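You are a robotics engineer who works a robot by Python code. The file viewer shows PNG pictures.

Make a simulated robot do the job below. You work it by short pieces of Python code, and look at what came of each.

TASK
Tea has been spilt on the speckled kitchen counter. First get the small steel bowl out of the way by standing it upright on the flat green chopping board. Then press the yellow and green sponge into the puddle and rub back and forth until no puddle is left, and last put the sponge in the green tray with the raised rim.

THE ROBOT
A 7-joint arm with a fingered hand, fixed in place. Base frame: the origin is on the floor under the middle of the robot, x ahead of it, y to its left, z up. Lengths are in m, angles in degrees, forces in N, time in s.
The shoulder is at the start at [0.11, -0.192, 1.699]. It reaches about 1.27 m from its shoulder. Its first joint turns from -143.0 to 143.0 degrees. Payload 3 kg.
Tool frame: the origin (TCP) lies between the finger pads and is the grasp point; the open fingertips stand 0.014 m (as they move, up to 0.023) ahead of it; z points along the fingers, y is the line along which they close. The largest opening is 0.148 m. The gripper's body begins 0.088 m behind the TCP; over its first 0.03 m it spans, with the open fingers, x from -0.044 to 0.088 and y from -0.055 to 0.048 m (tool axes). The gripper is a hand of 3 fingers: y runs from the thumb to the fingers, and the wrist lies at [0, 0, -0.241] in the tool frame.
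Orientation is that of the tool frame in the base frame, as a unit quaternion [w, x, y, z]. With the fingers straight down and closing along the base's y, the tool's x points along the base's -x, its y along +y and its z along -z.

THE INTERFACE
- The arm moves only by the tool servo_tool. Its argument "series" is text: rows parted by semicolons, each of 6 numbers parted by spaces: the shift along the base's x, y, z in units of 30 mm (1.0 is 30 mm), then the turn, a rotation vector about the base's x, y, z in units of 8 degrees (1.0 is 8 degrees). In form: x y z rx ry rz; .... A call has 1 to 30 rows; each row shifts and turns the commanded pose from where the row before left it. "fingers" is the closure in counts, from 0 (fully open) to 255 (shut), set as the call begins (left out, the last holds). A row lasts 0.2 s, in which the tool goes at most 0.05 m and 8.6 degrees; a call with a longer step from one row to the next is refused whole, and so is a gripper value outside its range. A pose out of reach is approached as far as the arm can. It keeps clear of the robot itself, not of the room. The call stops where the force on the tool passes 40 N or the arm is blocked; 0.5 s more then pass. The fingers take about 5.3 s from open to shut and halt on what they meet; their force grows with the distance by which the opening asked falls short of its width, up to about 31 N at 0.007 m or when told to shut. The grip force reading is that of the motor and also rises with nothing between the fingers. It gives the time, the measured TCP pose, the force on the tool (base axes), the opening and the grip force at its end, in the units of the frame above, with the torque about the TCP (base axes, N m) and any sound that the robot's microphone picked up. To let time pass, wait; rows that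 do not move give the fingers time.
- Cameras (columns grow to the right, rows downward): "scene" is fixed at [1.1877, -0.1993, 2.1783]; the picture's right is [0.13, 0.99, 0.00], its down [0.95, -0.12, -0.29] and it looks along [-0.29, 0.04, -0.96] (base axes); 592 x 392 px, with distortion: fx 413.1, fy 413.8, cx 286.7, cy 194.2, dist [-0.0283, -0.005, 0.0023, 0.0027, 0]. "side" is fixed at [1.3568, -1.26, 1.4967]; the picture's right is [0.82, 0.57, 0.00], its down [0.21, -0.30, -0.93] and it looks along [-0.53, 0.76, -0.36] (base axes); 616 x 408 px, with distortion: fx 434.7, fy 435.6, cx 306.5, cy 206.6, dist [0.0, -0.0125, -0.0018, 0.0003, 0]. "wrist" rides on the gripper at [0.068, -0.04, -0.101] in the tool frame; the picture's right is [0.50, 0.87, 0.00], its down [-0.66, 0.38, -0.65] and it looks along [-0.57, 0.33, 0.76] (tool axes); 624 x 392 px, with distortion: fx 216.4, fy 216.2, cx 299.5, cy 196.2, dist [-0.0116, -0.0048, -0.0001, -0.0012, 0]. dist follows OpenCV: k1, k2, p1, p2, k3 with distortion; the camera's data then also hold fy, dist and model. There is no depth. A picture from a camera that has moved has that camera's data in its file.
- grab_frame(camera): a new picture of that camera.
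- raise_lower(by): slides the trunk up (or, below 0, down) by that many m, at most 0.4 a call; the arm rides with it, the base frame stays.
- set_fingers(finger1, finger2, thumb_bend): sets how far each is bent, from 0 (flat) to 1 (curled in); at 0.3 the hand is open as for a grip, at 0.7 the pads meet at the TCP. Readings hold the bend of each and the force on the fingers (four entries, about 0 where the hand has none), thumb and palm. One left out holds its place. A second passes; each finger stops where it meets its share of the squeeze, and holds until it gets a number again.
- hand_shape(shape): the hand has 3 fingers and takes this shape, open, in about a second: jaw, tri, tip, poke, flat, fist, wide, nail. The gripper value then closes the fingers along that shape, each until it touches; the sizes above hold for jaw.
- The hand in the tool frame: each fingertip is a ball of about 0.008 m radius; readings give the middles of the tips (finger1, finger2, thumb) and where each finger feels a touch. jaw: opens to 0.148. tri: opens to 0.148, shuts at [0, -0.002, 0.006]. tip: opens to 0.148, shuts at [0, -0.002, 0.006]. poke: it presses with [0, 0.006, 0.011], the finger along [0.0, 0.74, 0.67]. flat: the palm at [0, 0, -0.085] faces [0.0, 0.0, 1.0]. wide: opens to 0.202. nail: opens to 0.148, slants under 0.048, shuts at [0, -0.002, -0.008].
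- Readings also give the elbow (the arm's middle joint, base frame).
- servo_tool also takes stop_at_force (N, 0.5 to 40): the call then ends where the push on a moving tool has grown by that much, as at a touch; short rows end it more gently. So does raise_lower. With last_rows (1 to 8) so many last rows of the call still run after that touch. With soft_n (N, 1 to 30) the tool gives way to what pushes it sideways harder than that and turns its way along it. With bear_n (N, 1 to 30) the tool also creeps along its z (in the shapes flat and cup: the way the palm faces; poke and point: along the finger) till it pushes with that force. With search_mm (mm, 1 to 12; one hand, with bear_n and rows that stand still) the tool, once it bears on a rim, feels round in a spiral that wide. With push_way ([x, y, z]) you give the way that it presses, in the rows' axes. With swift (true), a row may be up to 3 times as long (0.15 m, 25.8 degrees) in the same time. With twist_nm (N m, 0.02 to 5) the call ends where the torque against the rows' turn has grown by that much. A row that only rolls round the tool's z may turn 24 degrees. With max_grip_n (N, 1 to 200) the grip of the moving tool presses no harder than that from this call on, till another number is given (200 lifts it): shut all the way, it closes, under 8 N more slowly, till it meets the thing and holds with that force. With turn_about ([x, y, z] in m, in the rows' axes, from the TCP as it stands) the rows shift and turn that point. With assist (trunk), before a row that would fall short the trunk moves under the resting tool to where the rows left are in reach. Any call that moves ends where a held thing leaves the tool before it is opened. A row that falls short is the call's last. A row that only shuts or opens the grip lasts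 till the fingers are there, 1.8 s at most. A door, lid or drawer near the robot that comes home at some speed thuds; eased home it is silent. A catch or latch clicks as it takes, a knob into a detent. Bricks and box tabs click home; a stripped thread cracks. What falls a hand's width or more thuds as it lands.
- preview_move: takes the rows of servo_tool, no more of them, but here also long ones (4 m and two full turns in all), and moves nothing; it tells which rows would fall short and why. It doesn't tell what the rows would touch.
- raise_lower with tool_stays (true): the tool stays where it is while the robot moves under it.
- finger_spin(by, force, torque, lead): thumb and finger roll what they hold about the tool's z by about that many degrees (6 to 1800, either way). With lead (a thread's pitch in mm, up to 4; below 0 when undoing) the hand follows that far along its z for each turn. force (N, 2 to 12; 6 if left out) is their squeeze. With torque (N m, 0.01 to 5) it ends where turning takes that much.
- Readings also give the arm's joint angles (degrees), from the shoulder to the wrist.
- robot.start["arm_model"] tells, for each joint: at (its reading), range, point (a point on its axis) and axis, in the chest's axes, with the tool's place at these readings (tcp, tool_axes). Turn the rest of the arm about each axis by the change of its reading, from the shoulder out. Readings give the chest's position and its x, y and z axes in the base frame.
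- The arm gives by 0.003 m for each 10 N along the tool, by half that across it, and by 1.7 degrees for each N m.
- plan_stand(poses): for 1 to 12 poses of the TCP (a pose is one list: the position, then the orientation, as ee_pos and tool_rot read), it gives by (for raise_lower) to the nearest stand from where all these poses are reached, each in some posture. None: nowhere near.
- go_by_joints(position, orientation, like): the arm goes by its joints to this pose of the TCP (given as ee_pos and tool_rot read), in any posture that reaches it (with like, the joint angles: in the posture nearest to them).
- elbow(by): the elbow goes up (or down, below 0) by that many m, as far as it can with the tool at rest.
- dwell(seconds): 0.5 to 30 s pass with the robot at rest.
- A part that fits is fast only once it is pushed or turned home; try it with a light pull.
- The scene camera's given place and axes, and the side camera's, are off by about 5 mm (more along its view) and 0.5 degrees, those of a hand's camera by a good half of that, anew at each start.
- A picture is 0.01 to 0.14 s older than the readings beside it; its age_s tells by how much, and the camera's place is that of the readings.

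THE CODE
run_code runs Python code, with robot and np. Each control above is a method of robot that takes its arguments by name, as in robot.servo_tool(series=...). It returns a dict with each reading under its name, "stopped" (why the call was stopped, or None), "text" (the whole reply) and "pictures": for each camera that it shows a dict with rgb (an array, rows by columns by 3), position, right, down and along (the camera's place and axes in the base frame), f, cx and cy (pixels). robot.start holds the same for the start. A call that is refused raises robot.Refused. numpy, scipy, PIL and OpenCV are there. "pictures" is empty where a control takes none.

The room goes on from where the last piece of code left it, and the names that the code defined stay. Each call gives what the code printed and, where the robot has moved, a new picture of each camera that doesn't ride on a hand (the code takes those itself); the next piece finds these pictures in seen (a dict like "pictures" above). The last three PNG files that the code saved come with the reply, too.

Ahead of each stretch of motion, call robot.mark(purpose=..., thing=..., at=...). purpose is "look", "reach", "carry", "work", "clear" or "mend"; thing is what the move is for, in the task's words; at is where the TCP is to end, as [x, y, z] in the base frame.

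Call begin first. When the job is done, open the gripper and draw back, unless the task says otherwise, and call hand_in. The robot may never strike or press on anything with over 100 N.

Request:
begin()

```text
The code runs in /workdir/runs/start0.
time_s: 0.0
ee_pos: [0.7223, 0.2157, 1.2554]
tool_rot: [-0.001, 0.002, 1.0, 0.001]
ft_force: [-0.6, -0.5, 0.3]
ft_torque: [-0.02, -0.02, -0.01]
gripper_width: 0.148
grip_force: 0.1
shape: jaw
bend: [0.3, 0.3, 0.3]
finger forces: [0.0, 0.0, 0.0, 0.1, 0.1, 0.0]
fingertips: [[0.0711, 0.0404, 0.0063], [-0.0714, 0.0412, 0.0061], [0.0, -0.0826, 0.006]]
joint angles: [21.2, 31.1, -36.3, 3.5, 3.3, -35.0, -37.6]
elbow: [0.5587, 0.0054, 1.5506]
trunk travel left (down, up): [-0.816, 0.074]
chest position: [0.0032, -0.0012, 1.6144]
chest axes: [[1.0, -0.0004, -0.002], [0.0004, 1.0, 0.0006], [0.002, -0.0006, 1.0]]
at 0 s; pictures: scene, side
```

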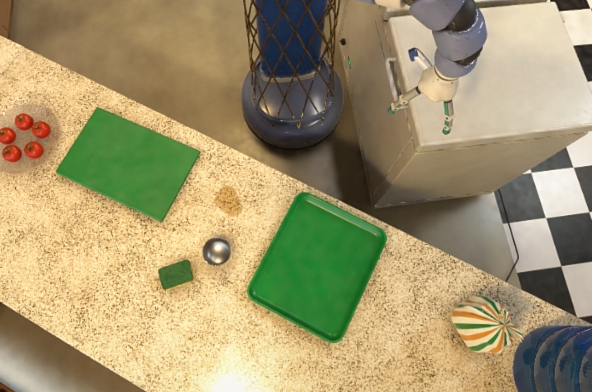

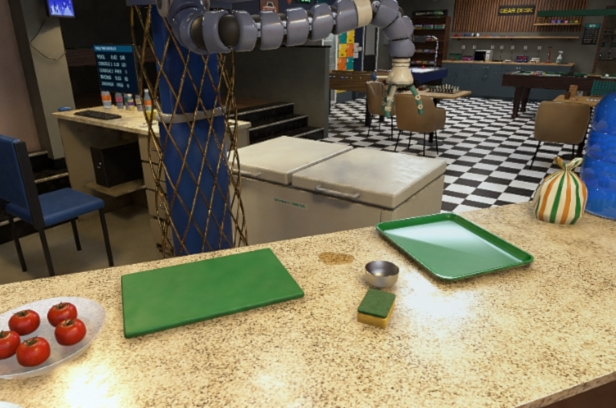

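```python
import cv2, json
from PIL import Image
print({k:v for k,v in robot.start.items() if k not in('pictures','text')})
P=robot.start['pictures']
for k,v in P.items():
    print(k,{a:b for a,b in v.items() if a!='rgb'})
def crop(im,box,s,name):
    x0,y0,x1,y1=box
    c=cv2.resize(np.ascontiguousarray(im[y0:y1,x0:x1]),None,fx=s,fy=s,interpolation=cv2.INTER_CUBIC)
    Image.fromarray(c).save(name)
    return c
crop(P['scene']['rgb'],(140,170,270,300),8,'a.png')
crop(P['side']['rgb'],(300,235,430,340),8,'b.png')
w=robot.grab_frame(camera='wrist')
print({a:b for a,b in w['pictures']['wrist'].items() if a!='rgb'})
crop(w['pictures']['wrist']['rgb'],(0,0,624,392),2,'c.png')
```

```text
{'stopped': None, 'time_s': 0.0, 'ee_pos': [0.7223, 0.2157, 1.2554], 'tool_rot': [-0.001, 0.002, 1.0, 0.001], 'ft_force': [-0.6, -0.5, 0.3], 'ft_torque': [-0.02, -0.02, -0.01], 'gripper_width': 0.148, 'grip_force': 0.1, 'shape': 'jaw', 'bend': [0.3, 0.3, 0.3], 'finger forces': [0.0, 0.0, 0.0, 0.1, 0.1, 0.0], 'fingertips': [[0.0711, 0.0404, 0.0063], [-0.0714, 0.0412, 0.0061], [0.0, -0.0826, 0.006]], 'joint angles': [21.2, 31.1, -36.3, 3.5, 3.3, -35.0, -37.6], 'elbow': [0.5587, 0.0054, 1.5506], 'trunk travel left (down, up)': [-0.816, 0.074], 'chest position': [0.0032, -0.0012, 1.6144], 'chest axes': [[1.0, -0.0004, -0.002], [0.0004, 1.0, 0.0006], [0.002, -0.0006, 1.0]], 'arm_model': {'at': [21.16, 31.12, -36.3, 3.51, 3.29, -35.0, -37.59], 'range': [[-141.0, 141.0], [-24.0, 37.0], [-36.0, 36.0], [-17.0, 37.0], [-164.0, 164.0], [-39.0, 39.0], [-172.0, 172.0]], 'point': [[0.1066, -0.1911, 0.0854], [0.2109, -0.2314, -0.1045], [0.3617, -0.2393, -0.0958], [0.5569, 0.0086, -0.061], [0.6039, 0.0693, -0.0403], [0.7178, 0.2162, -0.1149], [0.718, 0.2162, -0.1749]], 'axis': [[0.002, -0.0006, -1.0], [-1.0831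, -2.7977, -0.0006], [0.113, -0.0433, -1.9963], [3.1211, -2.4911, 0.2308], [0.5906, 0.764, 0.2599], [2.3725, -1.8361, 0.0066], [0.0024, -0.0005, -1.0]], 'slides': [False, False, False, False, False, False, False], 'tcp': [0.7184, 0.2161, -0.3556], 'tool_axes': [[-1.0, 0.0026, -0.0025], [0.0026, 1.0, -0.0004], [0.0024, -0.0005, -1.0]]}}
scene {'position': array([ 1.1877, -0.1993,  2.1783]), 'right': array([0.1305, 0.9915, 0.    ]), 'down': array([ 0.9488, -0.1249, -0.29  ]), 'along': array([-0.2875,  0.0378, -0.957 ]), 'f': 413.1, 'cx': 286.7, 'cy': 194.2, 'fy': 413.8, 'dist': array([-0.0283, -0.005 ,  0.0023,  0.0027,  0.    ]), 'model': 'radial', 'age_s': 0.115}
wrist {'position': array([0.6556, 0.1754, 1.3559]), 'right': array([-0.4973,  0.8676,  0.0019]), 'down': array([0.6574, 0.3753, 0.6535]), 'along': array([ 0.5663,  0.3262, -0.7569]), 'f': 216.4, 'cx': 299.5, 'cy': 196.2, 'fy': 216.2, 'dist': array([-0.0116, -0.0048, -0.0001, -0.0012,  0.    ]), 'model': 'radial', 'age_s': 0.034}
side {'position': array([ 1.3568, -1.26  ,  1.4967]), 'right': array([0.8202, 0.5721, 0.    ]), 'down': array([ 0.2065, -0.296 , -0.9326]), 'along': array([-0.5335,  0.7649, -0.3609]), 'f': 434.7, 'cx': 306.5, 'cy': 206.6, 'fy': 435.6, 'dist': array([ 0.    , -0.0125, -0.0018,  0.0003,  0.    ]), 'model': 'radial', 'age_s': 0.079}
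{'position': array([0.6556, 0.1754, 1.3559]), 'right': array([-0.4973,  0.8676,  0.0019]), 'down': array([0.6574, 0.3753, 0.6535]), 'along': array([ 0.5663,  0.3262, -0.7569]), 'f': 216.4, 'cx': 299.5, 'cy': 196.2, 'fy': 216.2, 'dist': array([-0.0116, -0.0048, -0.0001, -0.0012,  0.    ]), 'model': 'radial', 'age_s': 0.034}
at 0 s; pictures: a.png, b.png, c.png
```

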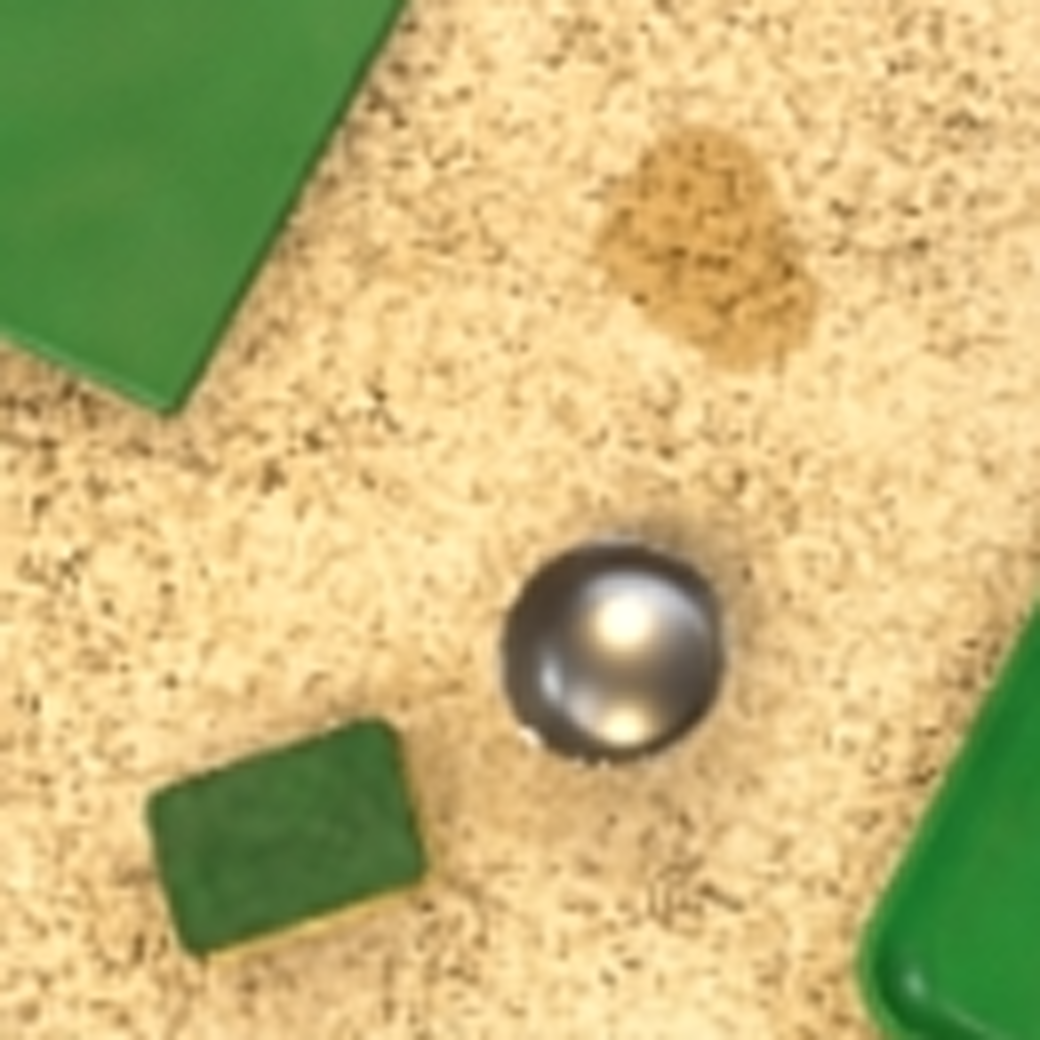

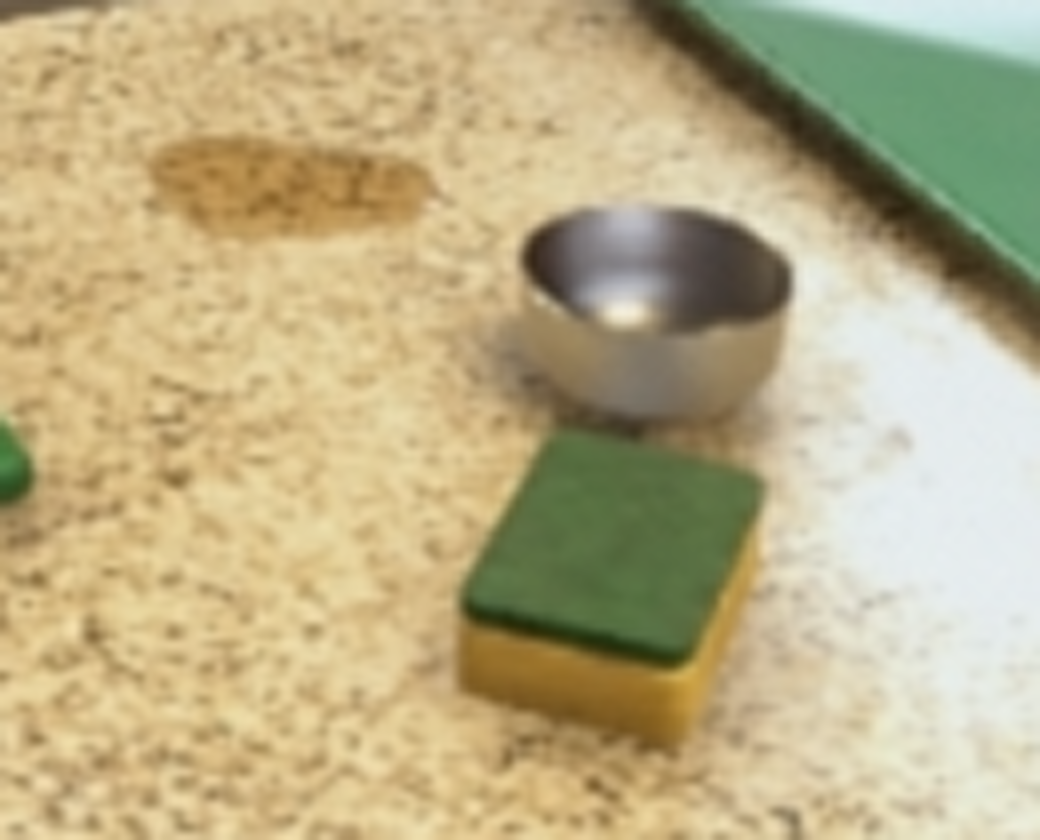

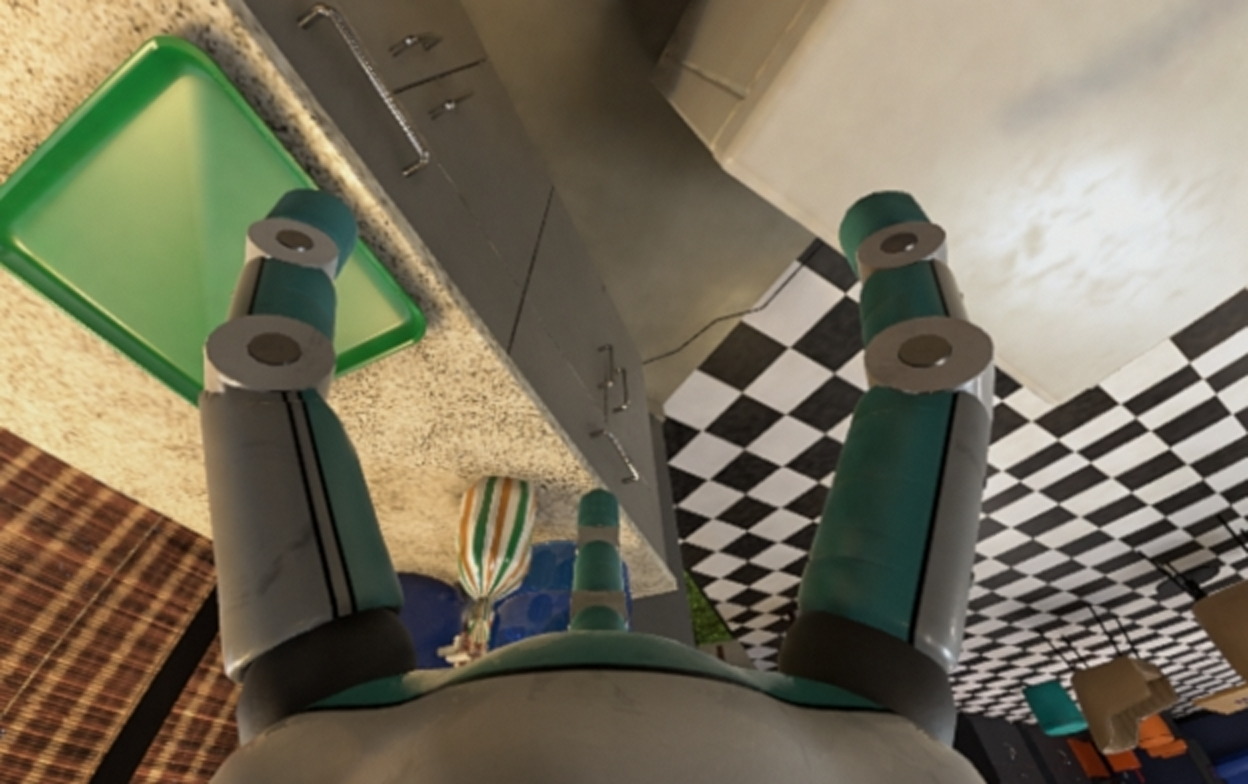

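```python
def ray(c,uv):
    K=np.array([[c['f'],0,c['cx']],[0,c['fy'],c['cy']],[0,0,1]])
    p=cv2.undistortPoints(np.array([[uv]],float),K,np.array(c['dist']))[0,0]
    d=p[0]*np.array(c['right'])+p[1]*np.array(c['down'])+np.array(c['along'])
    return np.array(c['position']),d/np.linalg.norm(d)
def onz(c,uv,z):
    o,d=ray(c,uv); return o+d*(z-o[2])/d[2]
def proj(c,X):
    X=np.atleast_2d(X)-c['position']
    Xc=np.stack([X@c['right'],X@c['down'],X@c['along']],1)
    K=np.array([[c['f'],0,c['cx']],[0,c['fy'],c['cy']],[0,0,1]])
    return cv2.projectPoints(Xc,np.zeros(3),np.zeros(3),K,np.array(c['dist']))[0][:,0]
def tri(*obs):
    A=np.zeros((3,3));b=np.zeros(3);rs=[]
    for c,uv in obs:
        o,d=ray(c,uv);M=np.eye(3)-np.outer(d,d);A+=M;b+=M@o;rs.append((o,M))
    X=np.linalg.solve(A,b)
    return X,[round(float(np.linalg.norm(M@(X-o))),4) for o,M in rs]
np.set_printoptions(precision=4,suppress=True)
S,D=P['scene'],P['side']
fa=lambda x,y:(140+(x+.5)/8-.5,170+(y+.5)/8-.5)
fb=lambda x,y:(300+(x+.5)/8-.5,235+(y+.5)/8-.5)
for n,a,b in [('bowl rim',(613,651),(657,268)),('sp1',(143,795),(455,612)),('sp2',(192,962),(690,667)),('sp3',(433,878),(772,477)),('sp4',(388,710),(555,425)),('puddle',(708,250),(288,186))]:
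    print(n,tri((S,fa(*a)),(D,fb(*b))))
crop(S['rgb'],(40,90,220,240),6,'a.png')
crop(D['rgb'],(110,235,320,345),6,'b.png')
crop(D['rgb'],(360,200,550,295),6,'c.png')
```

```text
bowl rim (array([ 0.9694, -0.3801,  0.9694]), [0.0005, 0.0005])
sp1 (array([ 0.9976, -0.5587,  0.9567]), [0.0005, 0.0005])
sp2 (array([ 1.0594, -0.544 ,  0.9557]), [0.001, 0.001])
sp3 (array([ 1.0414, -0.4538,  0.9594]), [0.0007, 0.0007])
sp4 (array([ 0.9789, -0.4659,  0.9605]), [0.0003, 0.0003])
puddle (array([ 0.8102, -0.3358,  0.9306]), [0.0, 0.0])
at 0 s; pictures: a.png, b.png, c.png
```

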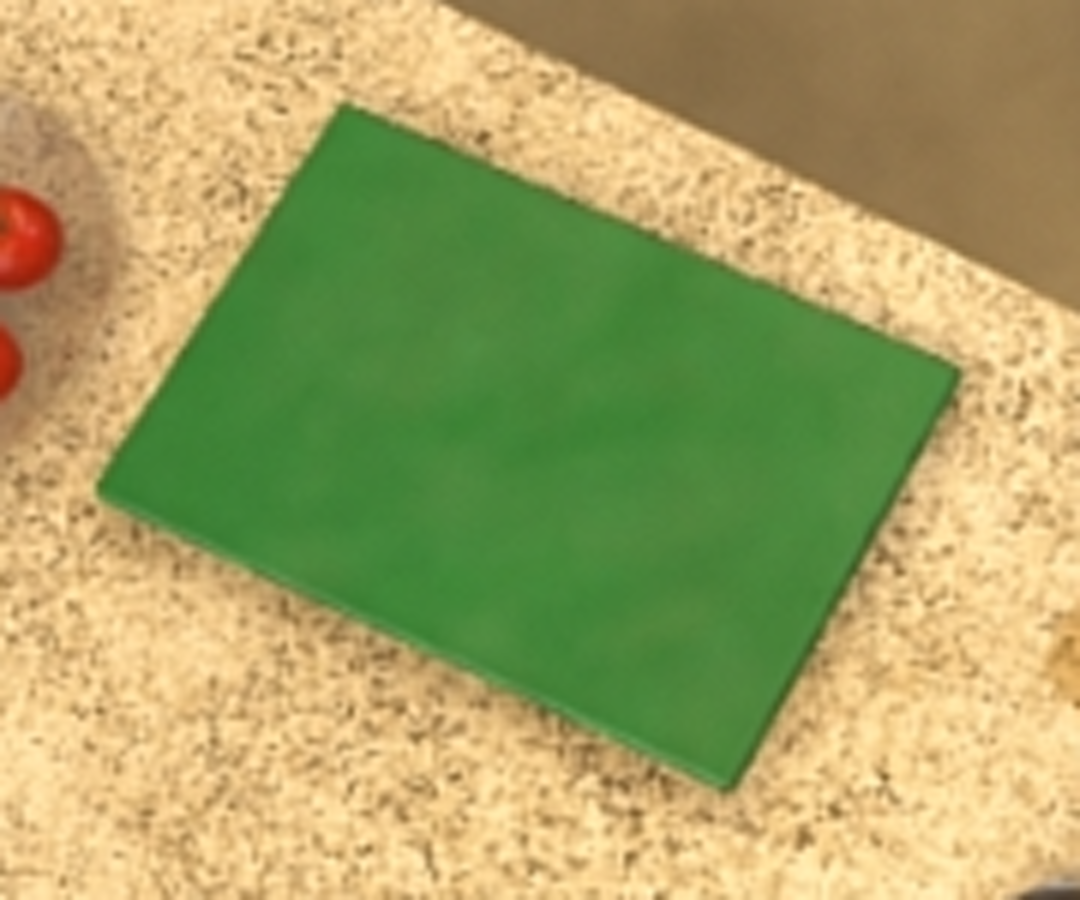

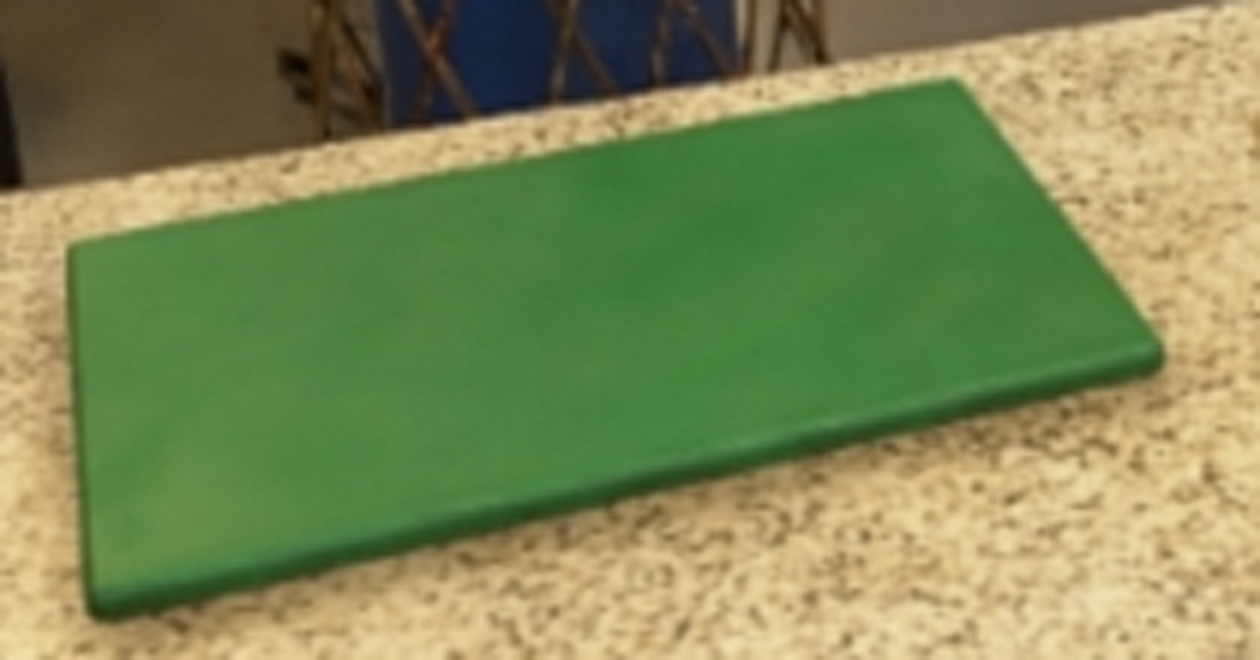

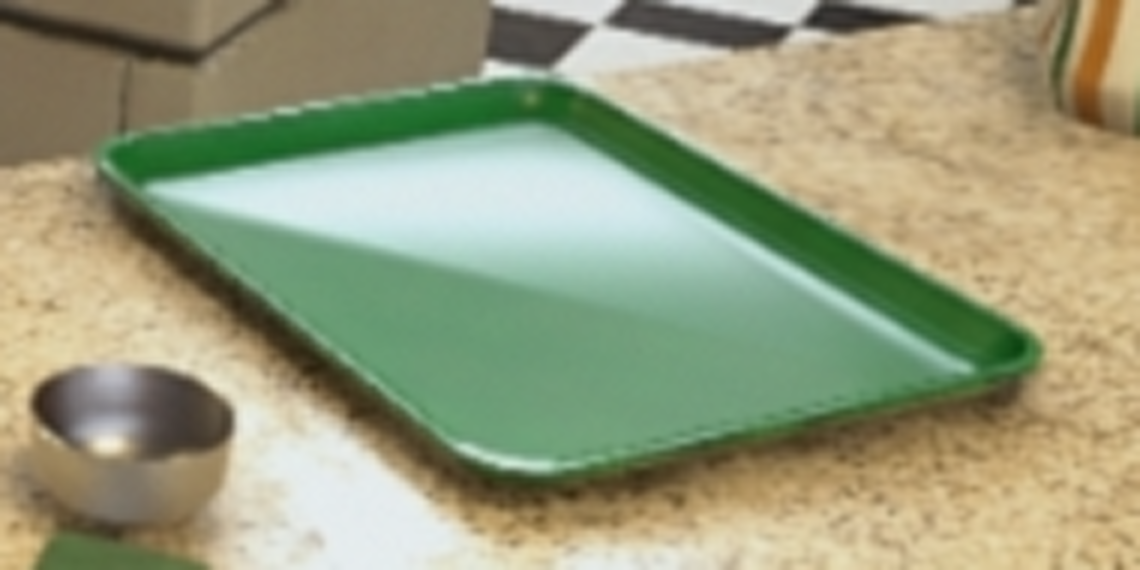

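```python
def F(x0,y0,s): return lambda x,y:(x0+(x+.5)/s-.5,y0+(y+.5)/s-.5)
f1=F(40,90,6);f2=F(110,235,6);f3=F(360,200,6)
B=[]
for n,a,b in [('b1',(343,100),(68,243)),('b2',(964,370),(958,75)),('b3',(730,791),(1166,345)),('b4',(95,490),(88,597))]:
    t=tri((S,f1(*a)),(D,f2(*b)));B.append(t[0]);print(n,t)
B=np.array(B);print(B.mean(0))
print('board bottom',onz(D,f2(100,622),0.928),onz(D,f2(1160,374),0.928))
print('sponge bottom',[onz(D,fb(*p),0.928) for p in [(460,690),(677,750)]])
print('tray',[onz(S,p,0.95) for p in [(301,190),(390,232),(338,345),(245,295)]])
print('tray side',[onz(D,f3(*p),0.95) for p in [(97,152),(540,75),(1042,350),(520,475)]])
pud=np.array([onz(S,fa(*p),0.93) for p in [(690,122),(750,140),(785,215),(818,290),(805,345),(750,372),(700,355),(640,310),(597,255),(610,195),(645,150)]])
print(pud)
pud2=np.array([onz(D,fb(*p),0.93) for p in [(150,165),(200,137),(300,143),(400,157),(435,188),(400,222),(320,235),(230,238),(175,210)]])
print(pud2)
rim=np.array([onz(S,fa(*p),0.969) for p in [(500,650),(727,650),(613,538),(613,764)]]);print(rim, np.linalg.norm(rim[0]-rim[1]),np.linalg.norm(rim[2]-rim[3]))
rim=np.array([onz(D,fb(*p),0.969) for p in [(520,262),(795,278),(640,204),(670,335)]]);print(rim, np.linalg.norm(rim[0]-rim[1]),np.linalg.norm(rim[2]-rim[3]))
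print(robot.start['text'])
crop(S['rgb'],(0,0,592,392),2,'a.png');crop(D['rgb'],(0,0,616,408),2,'b.png')
```

```text
b1 (array([ 0.4276, -0.7452,  0.9446]), [0.0023, 0.0023])
b2 (array([ 0.6355, -0.4095,  0.9435]), [0.0009, 0.0009])
b3 (array([ 0.8518, -0.5451,  0.9436]), [0.0009, 0.0009])
b4 (array([ 0.6431, -0.879 ,  0.9437]), [0.0012, 0.0012])
[ 0.6395 -0.6447  0.9438]
board bottom [ 0.6398 -0.8737  0.928 ] [ 0.8466 -0.5434  0.928 ]
sponge bottom [array([ 0.9965, -0.5524,  0.928 ]), array([ 1.056 , -0.5428,  0.928 ])]
tray [array([ 0.811 , -0.1048,  0.95  ]), array([0.9774, 0.1432, 0.95  ]), array([ 1.2742, -0.0662,  0.95  ]), array([ 1.1047, -0.3105,  0.95  ])]
tray side [array([ 0.8183, -0.1075,  0.95  ]), array([0.9742, 0.1322, 0.95  ]), array([ 1.2631, -0.0671,  0.95  ]), array([ 1.1072, -0.3061,  0.95  ])]
[[ 0.7564 -0.3382  0.93  ]
 [ 0.767  -0.3152  0.93  ]
 [ 0.7998 -0.3043  0.93  ]
 [ 0.8319 -0.2944  0.93  ]
 [ 0.8533 -0.3017  0.93  ]
 [ 0.8613 -0.324   0.93  ]
 [ 0.852  -0.3427  0.93  ]
 [ 0.8308 -0.3644  0.93  ]
 [ 0.8064 -0.3794  0.93  ]
 [ 0.7825 -0.3723  0.93  ]
 [ 0.7657 -0.357   0.93  ]]
[[ 0.7619 -0.3491  0.93  ]
 [ 0.7647 -0.321   0.93  ]
 [ 0.7963 -0.3046  0.93  ]
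 [ 0.8308 -0.2937  0.93  ]
 [ 0.8522 -0.307   0.93  ]
 [ 0.8544 -0.3353  0.93  ]
 [ 0.8368 -0.3586  0.93  ]
 [ 0.813  -0.3777  0.93  ]
 [ 0.7871 -0.3718  0.93  ]]
[[ 0.964  -0.4214  0.969 ]
 [ 0.9748 -0.3383  0.969 ]
 [ 0.9279 -0.3766  0.969 ]
 [ 1.0109 -0.3835  0.969 ]] 0.08377560838198082 0.08331575422128766
[[ 0.9322 -0.4002  0.969 ]
 [ 1.006  -0.3609  0.969 ]
 [ 0.9459 -0.3447  0.969 ]
 [ 0.9895 -0.4141  0.969 ]] 0.08362823783794035 0.08193566155227364
time_s: 0.0
ee_pos: [0.7223, 0.2157, 1.2554]
tool_rot: [-0.001, 0.002, 1.0, 0.001]
ft_force: [-0.6, -0.5, 0.3]
ft_torque: [-0.02, -0.02, -0.01]
gripper_width: 0.148
grip_force: 0.1
shape: jaw
bend: [0.3, 0.3, 0.3]
finger forces: [0.0, 0.0, 0.0, 0.1, 0.1, 0.0]
fingertips: [[0.0711, 0.0404, 0.0063], [-0.0714, 0.0412, 0.0061], [0.0, -0.0826, 0.006]]
joint angles: [21.2, 31.1, -36.3, 3.5, 3.3, -35.0, -37.6]
elbow: [0.5587, 0.0054, 1.5506]
trunk travel left (down, up): [-0.816, 0.074]
chest position: [0.0032, -0.0012, 1.6144]
chest axes: [[1.0, -0.0004, -0.002], [0.0004, 1.0, 0.0006], [0.002, -0.0006, 1.0]]
at 0 s; pictures: a.png, b.png
```

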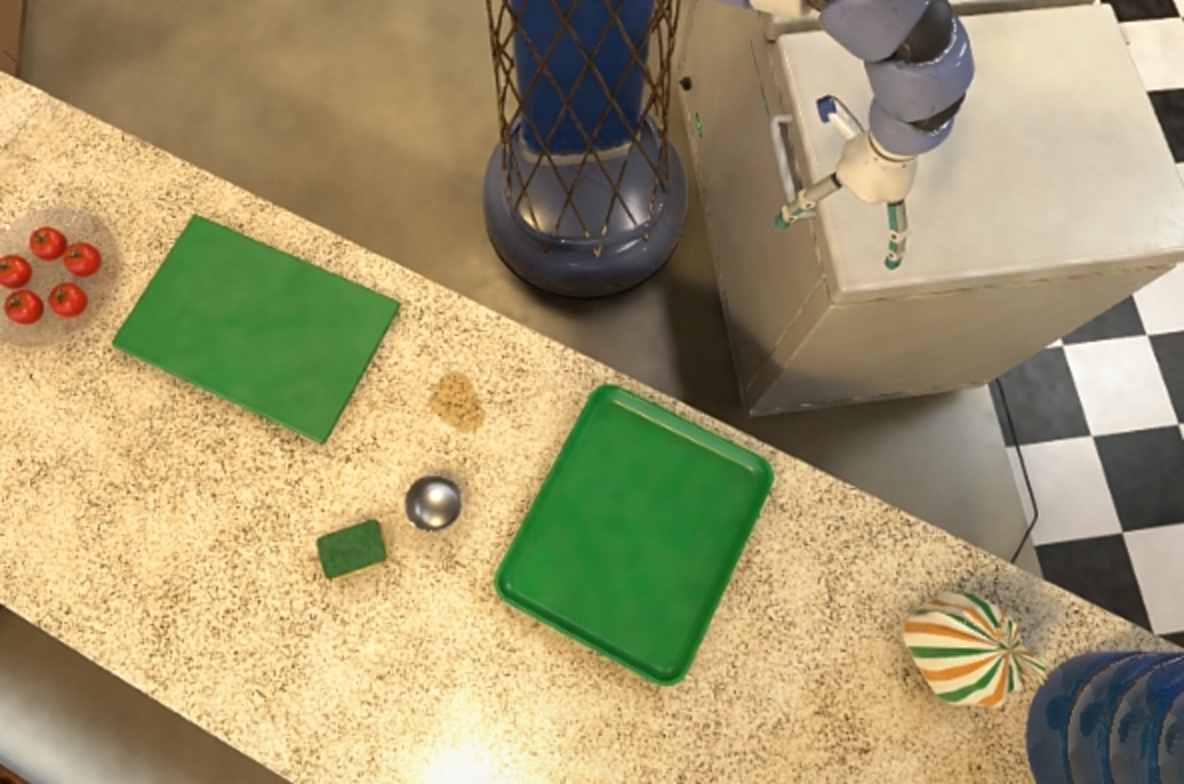

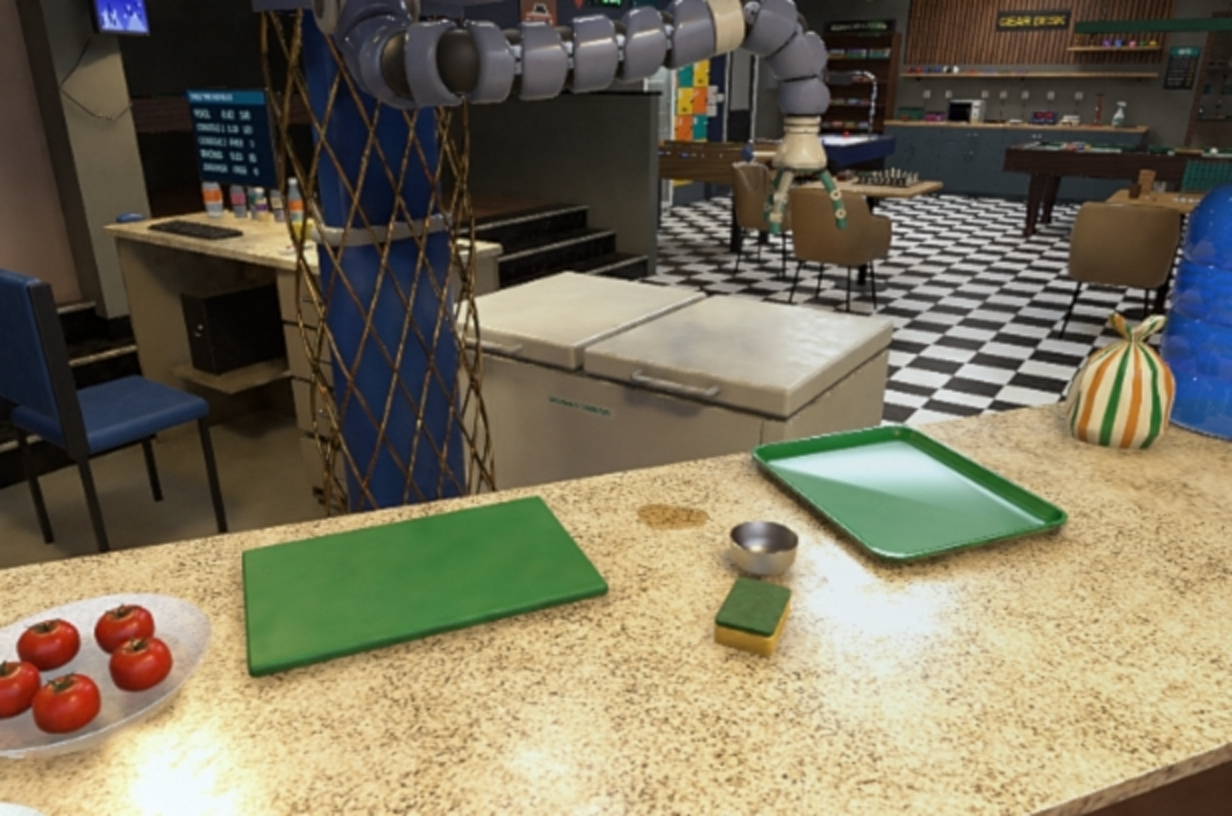

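```python
from scipy.spatial.transform import Rotation as R
R0=R.from_quat([0,1,0,0])
def rot(psi): return R.from_euler('z',psi,degrees=True)*R0
def q(r):
    x,y,z,w=r.as_quat(); return [float(w),float(x),float(y),float(z)]
def fromq(t): return R.from_quat([t[1],t[2],t[3],t[0]])
poses=[[0.969,-0.38,0.955]+q(rot(-40)),[0.969,-0.38,1.06]+q(rot(-40)),[0.68,-0.6,0.97]+q(rot(-60)),[0.68,-0.6,1.07]+q(rot(-60)),[1.04,-0.5,0.945]+q(rot(-78.5)),[1.04,-0.5,1.05]+q(rot(-78.5)),[0.76,-0.36,0.94]+q(rot(-65)),[0.9,-0.3,0.94]+q(rot(-65)),[1.04,-0.09,0.95]+q(rot(-40)),[1.04,-0.09,1.1]+q(rot(-40))]
r=robot.plan_stand(poses=poses);print(r)
def rows_between(p0,r0,p1,r1,n):
    dp=(np.array(p1)-p0)/n/0.03; dr=np.degrees((r1*r0.inv()).as_rotvec())/n/8
    return [np.r_[dp,dr]]*n
def txt(rows): return '; '.join(' '.join('%.4f'%v for v in r) for r in rows)
p0=np.array(robot.start['ee_pos']);r0=fromq(robot.start['tool_rot'])
rows=rows_between(p0,r0,[0.969,-0.38,1.06],rot(-40),16)+rows_between(np.array([0.969,-0.38,1.06]),rot(-40),[0.969,-0.38,0.955],rot(-40),4)
print(robot.preview_move(series=txt(rows)))
print('counter edge',[onz(S,p,0.929) for p in [(0,36),(200,133),(300,183),(400,230)]])
print('freezer corner',tri((S,(418,147)),(D,(393,197))))
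```

```text
{'stopped': None, 'text': 'by: None', 'by': None, 'pictures': {}}
{'stopped': None, 'text': 'would fall short: row 1, 2, 3, 4, 16, 17, 18, 19, 20 (row 1: joint 3, 6 at its end (1 is at the shoulder); short by 0.004 m and 0.0 degrees; no clear posture reaches the last pose from here; it does with the tool turned by [3.0, -30.0, 0.0] degrees about the base axes; with assist the robot looks for a place from which the rows are in reach)\nfingertips at the last pose, as now bent (base frame): [[0.94, -0.303, 0.95], [1.049, -0.394, 0.95], [0.916, -0.443, 0.95]]', 'would fall short': 'row 1, 2, 3, 4, 16, 17, 18, 19, 20 (row 1: joint 3, 6 at its end (1 is at the shoulder); short by 0.004 m and 0.0 degrees; no clear posture reaches the last pose from here; it does with the tool turned by [3.0, -30.0, 0.0] degrees about the base axes; with assist the robot looks for a place from which the rows are in reach)', 'fingertips at the last pose, as now bent (base frame)': [[0.94, -0.303, 0.95], [1.049, -0.394, 0.95], [0.916, -0.443, 0.95]], 'pictures': {}}
counter edge [array([ 0.0683, -1.1212,  0.929 ]), array([ 0.5643, -0.408 ,  0.929 ]), array([ 0.781 , -0.1031,  0.929 ]), array([0.9717, 0.1809, 0.929 ])]
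freezer corner (array([0.6924, 0.3123, 0.8919]), [0.0014, 0.0014])
at 0 s; pictures: scene, side
```

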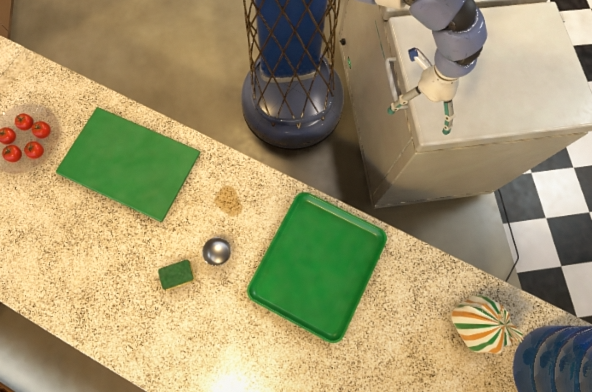

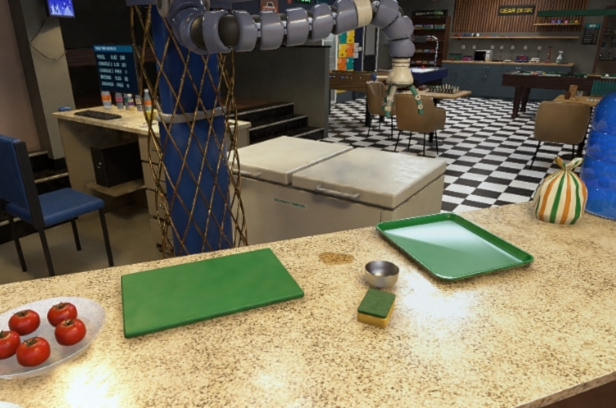

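```python
import time
for p in poses:
    t=time.time();r=robot.plan_stand(poses=[p]);print(np.round(p[:3],3),r['text'],round(time.time()-t,1))
```

```text
[ 0.969 -0.38   0.955] by: None 0.1
[ 0.969 -0.38   1.06 ] by: None 0.1
[ 0.68 -0.6   0.97] by: -0.1 0.1
[ 0.68 -0.6   1.07] by: 0.0 0.1
[ 1.04  -0.5    0.945] by: None 0.1
[ 1.04 -0.5   1.05] by: None 0.1
[ 0.76 -0.36  0.94] by: -0.1 0.1
[ 0.9  -0.3   0.94] by: -0.3 0.1
[ 1.04 -0.09  0.95] by: None 0.1
[ 1.04 -0.09  1.1 ] by: None 0.1
at 0 s; pictures: scene, side
```

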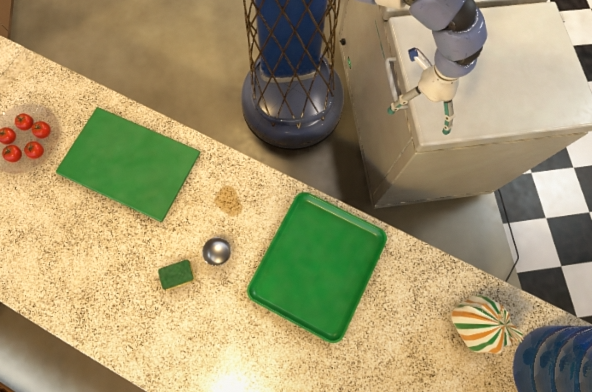

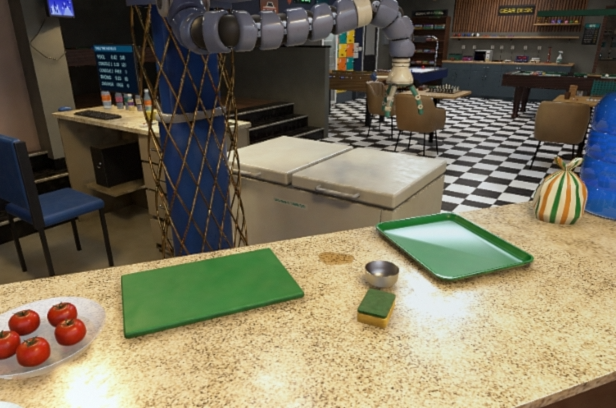

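```python
SH=np.array([0.11,-0.192])
def rott(psi,tilt,az):
    # lean the fingers toward azimuth az by tilt
    a=np.radians(az); ax=np.array([np.sin(a),-np.cos(a),0])
    return R.from_rotvec(ax*np.radians(tilt))*rot(psi)
def azof(p): return np.degrees(np.arctan2(p[1]-SH[1],p[0]-SH[0]))
print(rott(0,20,0).apply([0,0,1]))
for rad in np.arange(0.6,1.04,0.02):
    p=[SH[0]+rad*np.cos(np.radians(-15)),SH[1]+rad*np.sin(np.radians(-15)),0.95]
    print(round(rad,2),[(t,robot.plan_stand(poses=[p+q(rott(-60,t,-15))])['by']) for t in (0,5,10,15,20,25,30,35,40)])
```

```text
[ 0.342   0.     -0.9397]
0.6 [(0, 0.0), (5, 0.0), (10, 0.0), (15, 0.0), (20, 0.0), (25, 0.0), (30, 0.0), (35, 0.0), (40, 0.0)]
0.62 [(0, 0.0), (5, 0.0), (10, 0.0), (15, 0.0), (20, 0.0), (25, 0.0), (30, 0.0), (35, 0.0), (40, 0.0)]
0.64 [(0, 0.0), (5, 0.0), (10, 0.0), (15, 0.0), (20, 0.0), (25, 0.0), (30, 0.0), (35, 0.0), (40, 0.0)]
0.66 [(0, -0.1), (5, 0.0), (10, 0.0), (15, 0.0), (20, 0.0), (25, 0.0), (30, 0.0), (35, 0.0), (40, 0.0)]
0.68 [(0, -0.1), (5, -0.1), (10, 0.0), (15, 0.0), (20, 0.0), (25, 0.0), (30, 0.0), (35, 0.0), (40, 0.0)]
0.7 [(0, -0.1), (5, -0.1), (10, -0.1), (15, 0.0), (20, 0.0), (25, 0.0), (30, 0.0), (35, 0.0), (40, 0.0)]
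0.72 [(0, -0.1), (5, -0.1), (10, -0.1), (15, -0.1), (20, 0.0), (25, 0.0), (30, 0.0), (35, 0.0), (40, 0.0)]
0.74 [(0, -0.2), (5, -0.1), (10, -0.1), (15, -0.1), (20, -0.1), (25, -0.1), (30, 0.0), (35, 0.0), (40, 0.0)]
0.76 [(0, -0.2), (5, -0.2), (10, -0.2), (15, -0.1), (20, -0.1), (25, -0.1), (30, -0.1), (35, -0.1), (40, 0.0)]
0.78 [(0, -0.3), (5, -0.2), (10, -0.2), (15, -0.2), (20, -0.1), (25, -0.1), (30, -0.1), (35, -0.1), (40, -0.1)]
0.8 [(0, -0.3), (5, -0.3), (10, -0.2), (15, -0.2), (20, -0.2), (25, -0.1), (30, -0.1), (35, -0.1), (40, -0.1)]
0.82 [(0, -0.4), (5, -0.3), (10, -0.3), (15, -0.2), (20, -0.2), (25, -0.2), (30, -0.1), (35, -0.1), (40, -0.1)]
0.84 [(0, -0.4), (5, -0.4), (10, -0.3), (15, -0.3), (20, -0.2), (25, -0.2), (30, -0.2), (35, -0.2), (40, -0.2)]
0.86 [(0, None), (5, -0.4), (10, -0.4), (15, -0.3), (20, -0.3), (25, -0.2), (30, -0.2), (35, -0.2), (40, -0.2)]
0.88 [(0, None), (5, None), (10, -0.4), (15, -0.4), (20, -0.4), (25, -0.3), (30, -0.3), (35, -0.2), (40, -0.2)]
0.9 [(0, None), (5, None), (10, -0.3), (15, -0.4), (20, -0.4), (25, -0.4), (30, -0.3), (35, -0.3), (40, -0.3)]
0.92 [(0, None), (5, None), (10, None), (15, -0.4), (20, -0.5), (25, -0.5), (30, -0.4), (35, -0.3), (40, -0.3)]
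0.94 [(0, None), (5, None), (10, None), (15, None), (20, -0.4), (25, -0.5), (30, -0.5), (35, -0.4), (40, -0.4)]
0.96 [(0, None), (5, None), (10, None), (15, None), (20, None), (25, -0.4), (30, -0.5), (35, -0.5), (40, -0.4)]
0.98 [(0, None), (5, None), (10, None), (15, None), (20, None), (25, None), (30, -0.5), (35, -0.5), (40, -0.5)]
1.0 [(0, None), (5, None), (10, None), (15, None), (20, None), (25, None), (30, None), (35, -0.5), (40, -0.5)]
1.02 [(0, None), (5, None), (10, None), (15, None), (20, None), (25, None), (30, None), (35, None), (40, -0.5)]
1.04 [(0, None), (5, None), (10, None), (15, None), (20, None), (25, None), (30, None), (35, None), (40, None)]
at 0 s; pictures: scene, side
```

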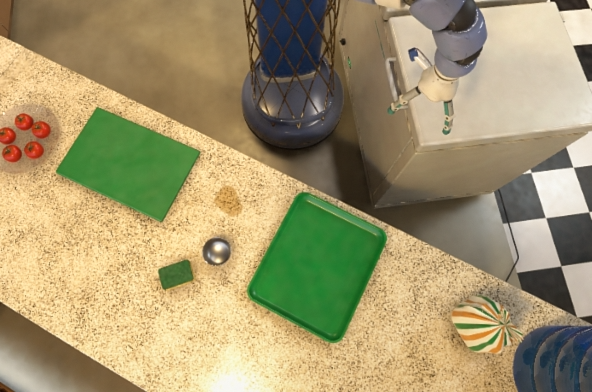

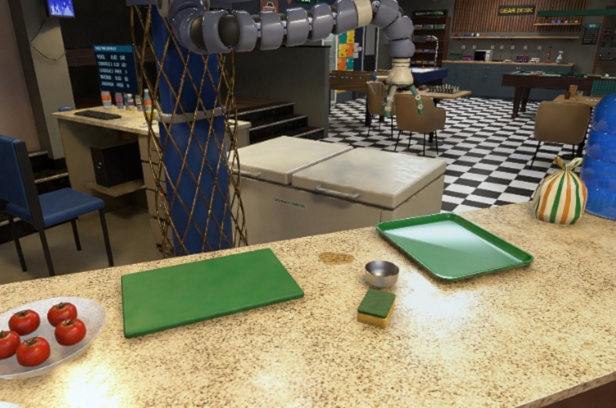

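```python
def ok(p,r,dz=0):
    return robot.plan_stand(poses=[[float(p[0]),float(p[1]),float(p[2]+dz)]+q(r)])['by']==0.0
zs=np.arange(1.10,1.56,0.03)
print('      ',' '.join('%.2f'%z for z in zs))
for t in (10,14,20):
    print('tilt',t)
    for rad in (0.66,0.70,0.74,0.78,0.82,0.86,0.88,0.90,0.92,0.94):
        p=[SH[0]+rad*np.cos(np.radians(-15)),SH[1]+rad*np.sin(np.radians(-15)),0]
        print('%.2f  '%rad,' '.join('  X ' if ok(p,rott(-60,t,-15),z) else '  . ' for z in zs))
```

```text
1.10 1.13 1.16 1.19 1.22 1.25 1.28 1.31 1.34 1.37 1.40 1.43 1.46 1.49 1.52 1.55
tilt 10
0.66     X    X    X    .    .    .    .    .    .    .    .    .    .    .    .    . 
0.70     X    X    X    X    .    .    .    .    .    .    .    .    .    .    .    . 
0.74     X    X    X    X    X    .    .    .    .    .    .    .    X    .    .    . 
0.78     X    X    X    X    X    X    X    X    X    X    X    X    X    X    .    . 
0.82     .    .    .    X    X    X    X    X    X    X    X    X    X    X    X    . 
0.86     .    .    .    .    .    .    .    .    X    X    X    X    X    X    .    . 
0.88     .    .    .    .    .    .    .    .    X    X    X    X    .    .    .    . 
0.90     .    .    .    .    .    X    X    X    .    .    .    .    .    .    .    . 
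0.92     .    .    .    .    .    .    .    .    .    .    .    .    .    .    .    . 
0.94     .    .    .    .    .    .    .    .    .    .    .    .    .    .    .    . 
tilt 14
0.66     X    X    X    X    .    .    .    .    .    .    .    .    .    .    .    . 
0.70     X    X    X    X    X    .    .    .    .    .    .    .    .    .    .    . 
0.74     X    X    X    X    X    .    .    .    .    .    .    .    .    .    .    . 
0.78     X    X    X    X    X    X    X    X    .    X    X    X    X    X    X    . 
0.82     .    .    X    X    X    X    X    X    X    X    X    X    X    X    X    X 
0.86     .    .    .    .    .    .    X    X    X    X    X    X    X    X    X    X 
0.88     .    .    .    .    .    .    .    .    .    X    X    X    X    X    X    . 
0.90     .    .    .    .    .    .    .    .    .    X    X    X    X    .    .    . 
0.92     .    .    .    .    .    X    X    X    X    .    .    .    .    .    .    . 
0.94     .    .    .    .    .    .    .    .    .    .    .    .    .    .    .    . 
tilt 20
0.66     X    X    X    X    X    X    .    .    .    .    .    .    .    .    .    . 
0.70     X    X    X    X    X    X    .    .    .    .    .    .    .    .    .    . 
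0.74     X    X    X    X    X    X    X    .    .    .    .    .    .    .    .    . 
0.78     X    X    X    X    X    X    X    X    .    .    .    .    .    X    X    X 
0.82     X    X    X    X    X    X    X    X    X    X    X    X    X    X    X    X 
0.86     .    .    .    X    X    X    X    X    X    X    X    X    X    X    X    X 
0.88     .    .    .    .    .    .    X    X    X    X    X    X    X    X    X    X 
0.90     .    .    .    .    .    .    .    .    .    X    X    X    X    X    X    X 
0.92     .    .    .    .    .    .    .    .    .    X    X    X    X    X    .    . 
0.94     .    .    .    .    .    .    .    .    X    X    X    .    .    .    .    .
at 0 s; pictures: scene, side
```

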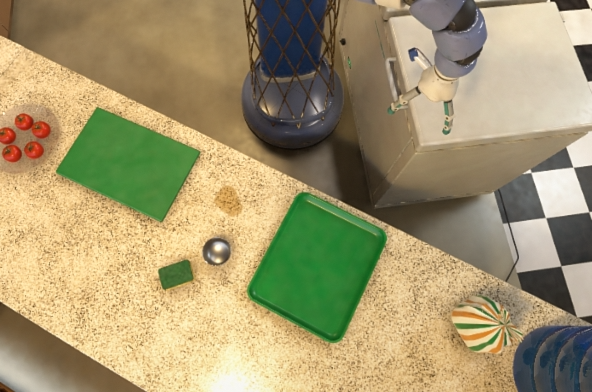

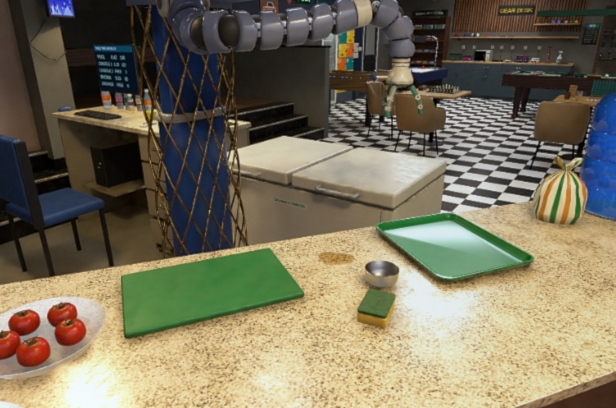

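```python
from scipy.spatial.transform import Slerp
import re
def pol(p): return np.array([np.hypot(p[0]-SH[0],p[1]-SH[1]),azof(p),p[2]])
def unpol(a): return np.array([SH[0]+a[0]*np.cos(np.radians(a[1])),SH[1]+a[0]*np.sin(np.radians(a[1])),a[2]])
def seg(p0,r0,p1,r1,n,polar=False,ease=False):
    s=np.arange(1,n+1)/n
    if ease: s=(1-np.cos(np.pi*s))/2
    sl=Slerp([0,1],R.concatenate([r0,r1]))
    p0=np.array(p0,float);p1=np.array(p1,float)
    if polar: return [(unpol(pol(p0)+(pol(p1)-pol(p0))*t),sl(min(t,1))) for t in s]
    return [(p0+(p1-p0)*t,sl(min(t,1))) for t in s]
def torows(p0,r0,path):
    rows=[]
    for p,r in path:
        rows.append(np.r_[(p-p0)/0.03,np.degrees((r*r0.inv()).as_rotvec())/8]);p0,r0=p,r
    return rows
def short(p0,r0,path):
    r=robot.preview_move(series=txt(torows(p0,r0,path)))
    s=r.get('would fall short')
    if not s or not s.startswith('row'): return [],r['text']
    return [int(x) for x in re.findall(r'\d+',s.split('(')[0])],r['text']
zs=np.arange(1.10,1.46,0.03)
print('      ',' '.join('%.2f'%z for z in zs))
t0=time.time()
for t in (10,20):
    print('tilt',t)
    for rad in (0.6,0.66,0.70,0.74,0.78,0.82,0.86,0.88,0.90,0.92,0.94,0.96):
        line=[]
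        for z in zs:
            m=unpol([0.8,10,1.22]);rm=rott(-30,t,10)
            path=seg(p0,r0,m,rm,3,True)+seg(m,rm,unpol([rad,-15,z]),rott(-60,t,-15),5,True)
            s,tx=short(p0,r0,path)
            line.append('  . ' if 8 in s else '  X ')
        print('%.2f  '%rad,' '.join(line))
print(time.time()-t0,tx)
```

```text
1.10 1.13 1.16 1.19 1.22 1.25 1.28 1.31 1.34 1.37 1.40 1.43
tilt 10
0.60     X    X    X    .    .    .    .    .    .    .    .    . 
0.66     X    X    X    .    .    .    .    .    .    .    .    . 
0.70     X    X    X    X    .    .    .    .    .    .    .    . 
0.74     X    X    X    X    X    .    .    .    .    .    .    . 
0.78     X    X    X    X    X    X    X    X    X    X    X    X 
0.82     X    X    X    X    X    X    X    X    X    X    X    X 
0.86     X    X    X    X    X    X    X    X    X    X    X    X 
0.88     X    X    X    X    X    X    X    X    X    X    X    X 
0.90     .    .    .    .    .    X    X    X    .    .    .    . 
0.92     .    .    .    .    .    .    .    .    .    .    .    . 
0.94     .    .    .    .    .    .    .    .    .    .    .    . 
0.96     .    .    .    .    .    .    .    .    .    .    .    . 
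tilt 20
0.60     X    X    X    X    X    X    X    .    .    .    .    . 
0.66     X    X    X    X    X    X    .    .    .    .    .    . 
0.70     X    X    X    X    X    X    X    .    .    .    .    . 
0.74     X    X    X    X    X    X    X    .    .    .    .    . 
0.78     X    X    X    X    X    X    X    X    .    .    .    . 
0.82     X    X    X    X    X    X    X    X    X    X    X    X 
0.86     X    X    X    X    X    X    X    X    X    X    X    X 
0.88     X    X    X    X    X    X    X    X    X    X    X    X 
0.90     X    X    X    X    X    X    X    X    X    X    X    X 
0.92     X    X    X    X    X    X    X    X    X    X    X    X 
0.94     .    .    X    X    X    X    X    X    X    X    X    . 
0.96     .    .    .    .    .    .    .    .    .    .    .    . 
108.0933940410614 would fall short: row 8 (row 8: the arm can't take that pose from this posture; short by 0.057 m and 3.0 degrees; no clear posture reaches the last pose from here; it does with the tool turned by [7.0, -13.0, 4.0] degrees about the base axes; with assist the robot looks for a place from which the rows are in reach)
fingertips at the last pose, as now bent (base frame): [[1.04, -0.36, 1.417], [1.106, -0.481, 1.452], [0.971, -0.483, 1.405]]
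at 0 s; pictures: scene, side
```

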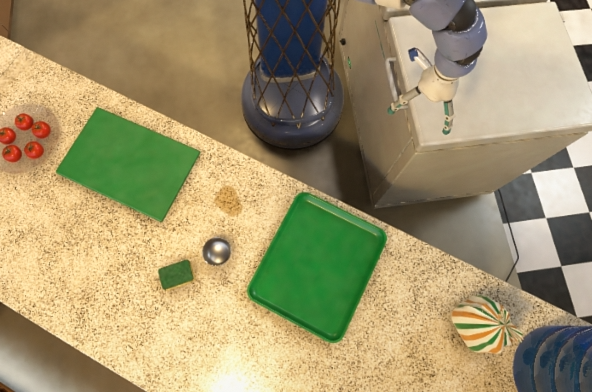

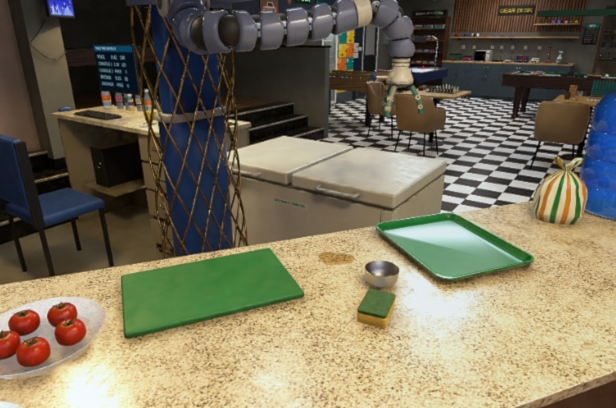

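```python
W=w['pictures']['wrist']
def toolcam(c,p,r):
    d=dict(c); ri=r.inv()
    d['position']=ri.apply(c['position']-p)
    for k in('right','down','along'): d[k]=ri.apply(c[k])
    return d
WT=toolcam(W,p0,r0)
def onplane(c,uv,n,dd):
    o,d=ray(c,uv);n=np.array(n);return o+d*(dd-o@n)/(d@n)
for hw in (0.008,0.010,0.012):
    print(hw,[onplane(WT,(u/2,v/2),[1,0,0],hw) for u,v in [(273,348),(207,352),(335,350),(293,241),(248,238),(338,245)]])
print([onplane(WT,(u/2,v/2),[1,0,0],0) for u,v in [(312,222),(310,660),(320,700)]])
print(proj(WT,np.array(robot.start['fingertips']))*2)
tips=p0+r0.apply(np.array(robot.start['fingertips']))
print(proj(S,tips),proj(D,tips))
def ov(c,pts,box,s,name,col=(255,0,0)):
    im=crop(c['rgb'],box,s,name).copy()
    for u,v in proj(c,pts):
        cv2.circle(im,(int(round((u-box[0]+.5)*s-.5)),int(round((v-box[1]+.5)*s-.5))),3,col,-1)
    Image.fromarray(im).save(name); return im
ov(S,tips,(375,35,485,145),9,'a.png');ov(D,tips,(365,40,445,130),11,'b.png');
```

```text
0.008 [array([ 0.008 , -0.065 , -0.0454]), array([ 0.008 , -0.0709, -0.0506]), array([ 0.008 , -0.0578, -0.0409]), array([ 0.008 , -0.0763, -0.0167]), array([ 0.008 , -0.0815, -0.0218]), array([ 0.008 , -0.0701, -0.0113])]
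0.01 [array([ 0.01  , -0.0641, -0.0473]), array([ 0.01  , -0.0699, -0.0523]), array([ 0.01  , -0.0572, -0.0429]), array([ 0.01  , -0.075 , -0.0196]), array([ 0.01  , -0.0801, -0.0244]), array([ 0.01  , -0.0691, -0.0143])]
0.012 [array([ 0.012 , -0.0633, -0.0491]), array([ 0.012 , -0.0688, -0.054 ]), array([ 0.012 , -0.0566, -0.0449]), array([ 0.012 , -0.0738, -0.0224]), array([ 0.012 , -0.0787, -0.0271]), array([ 0.012 , -0.0681, -0.0173])]
[array([ 0.    , -0.0821,  0.0053]), array([ 0.    , -0.0414, -0.0829]), array([ 0.    , -0.0386, -0.0866])]
[[893.8515 220.5997]
 [602.4942 512.7014]
 [311.3438 220.0544]]
[[434.8643  79.3677]
 [448.6083 129.1982]
 [393.7598 109.0327]] [[383.838  108.9593]
 [420.4682 112.446 ]
 [386.9895 115.2777]]
at 0 s; pictures: a.png, b.png
```

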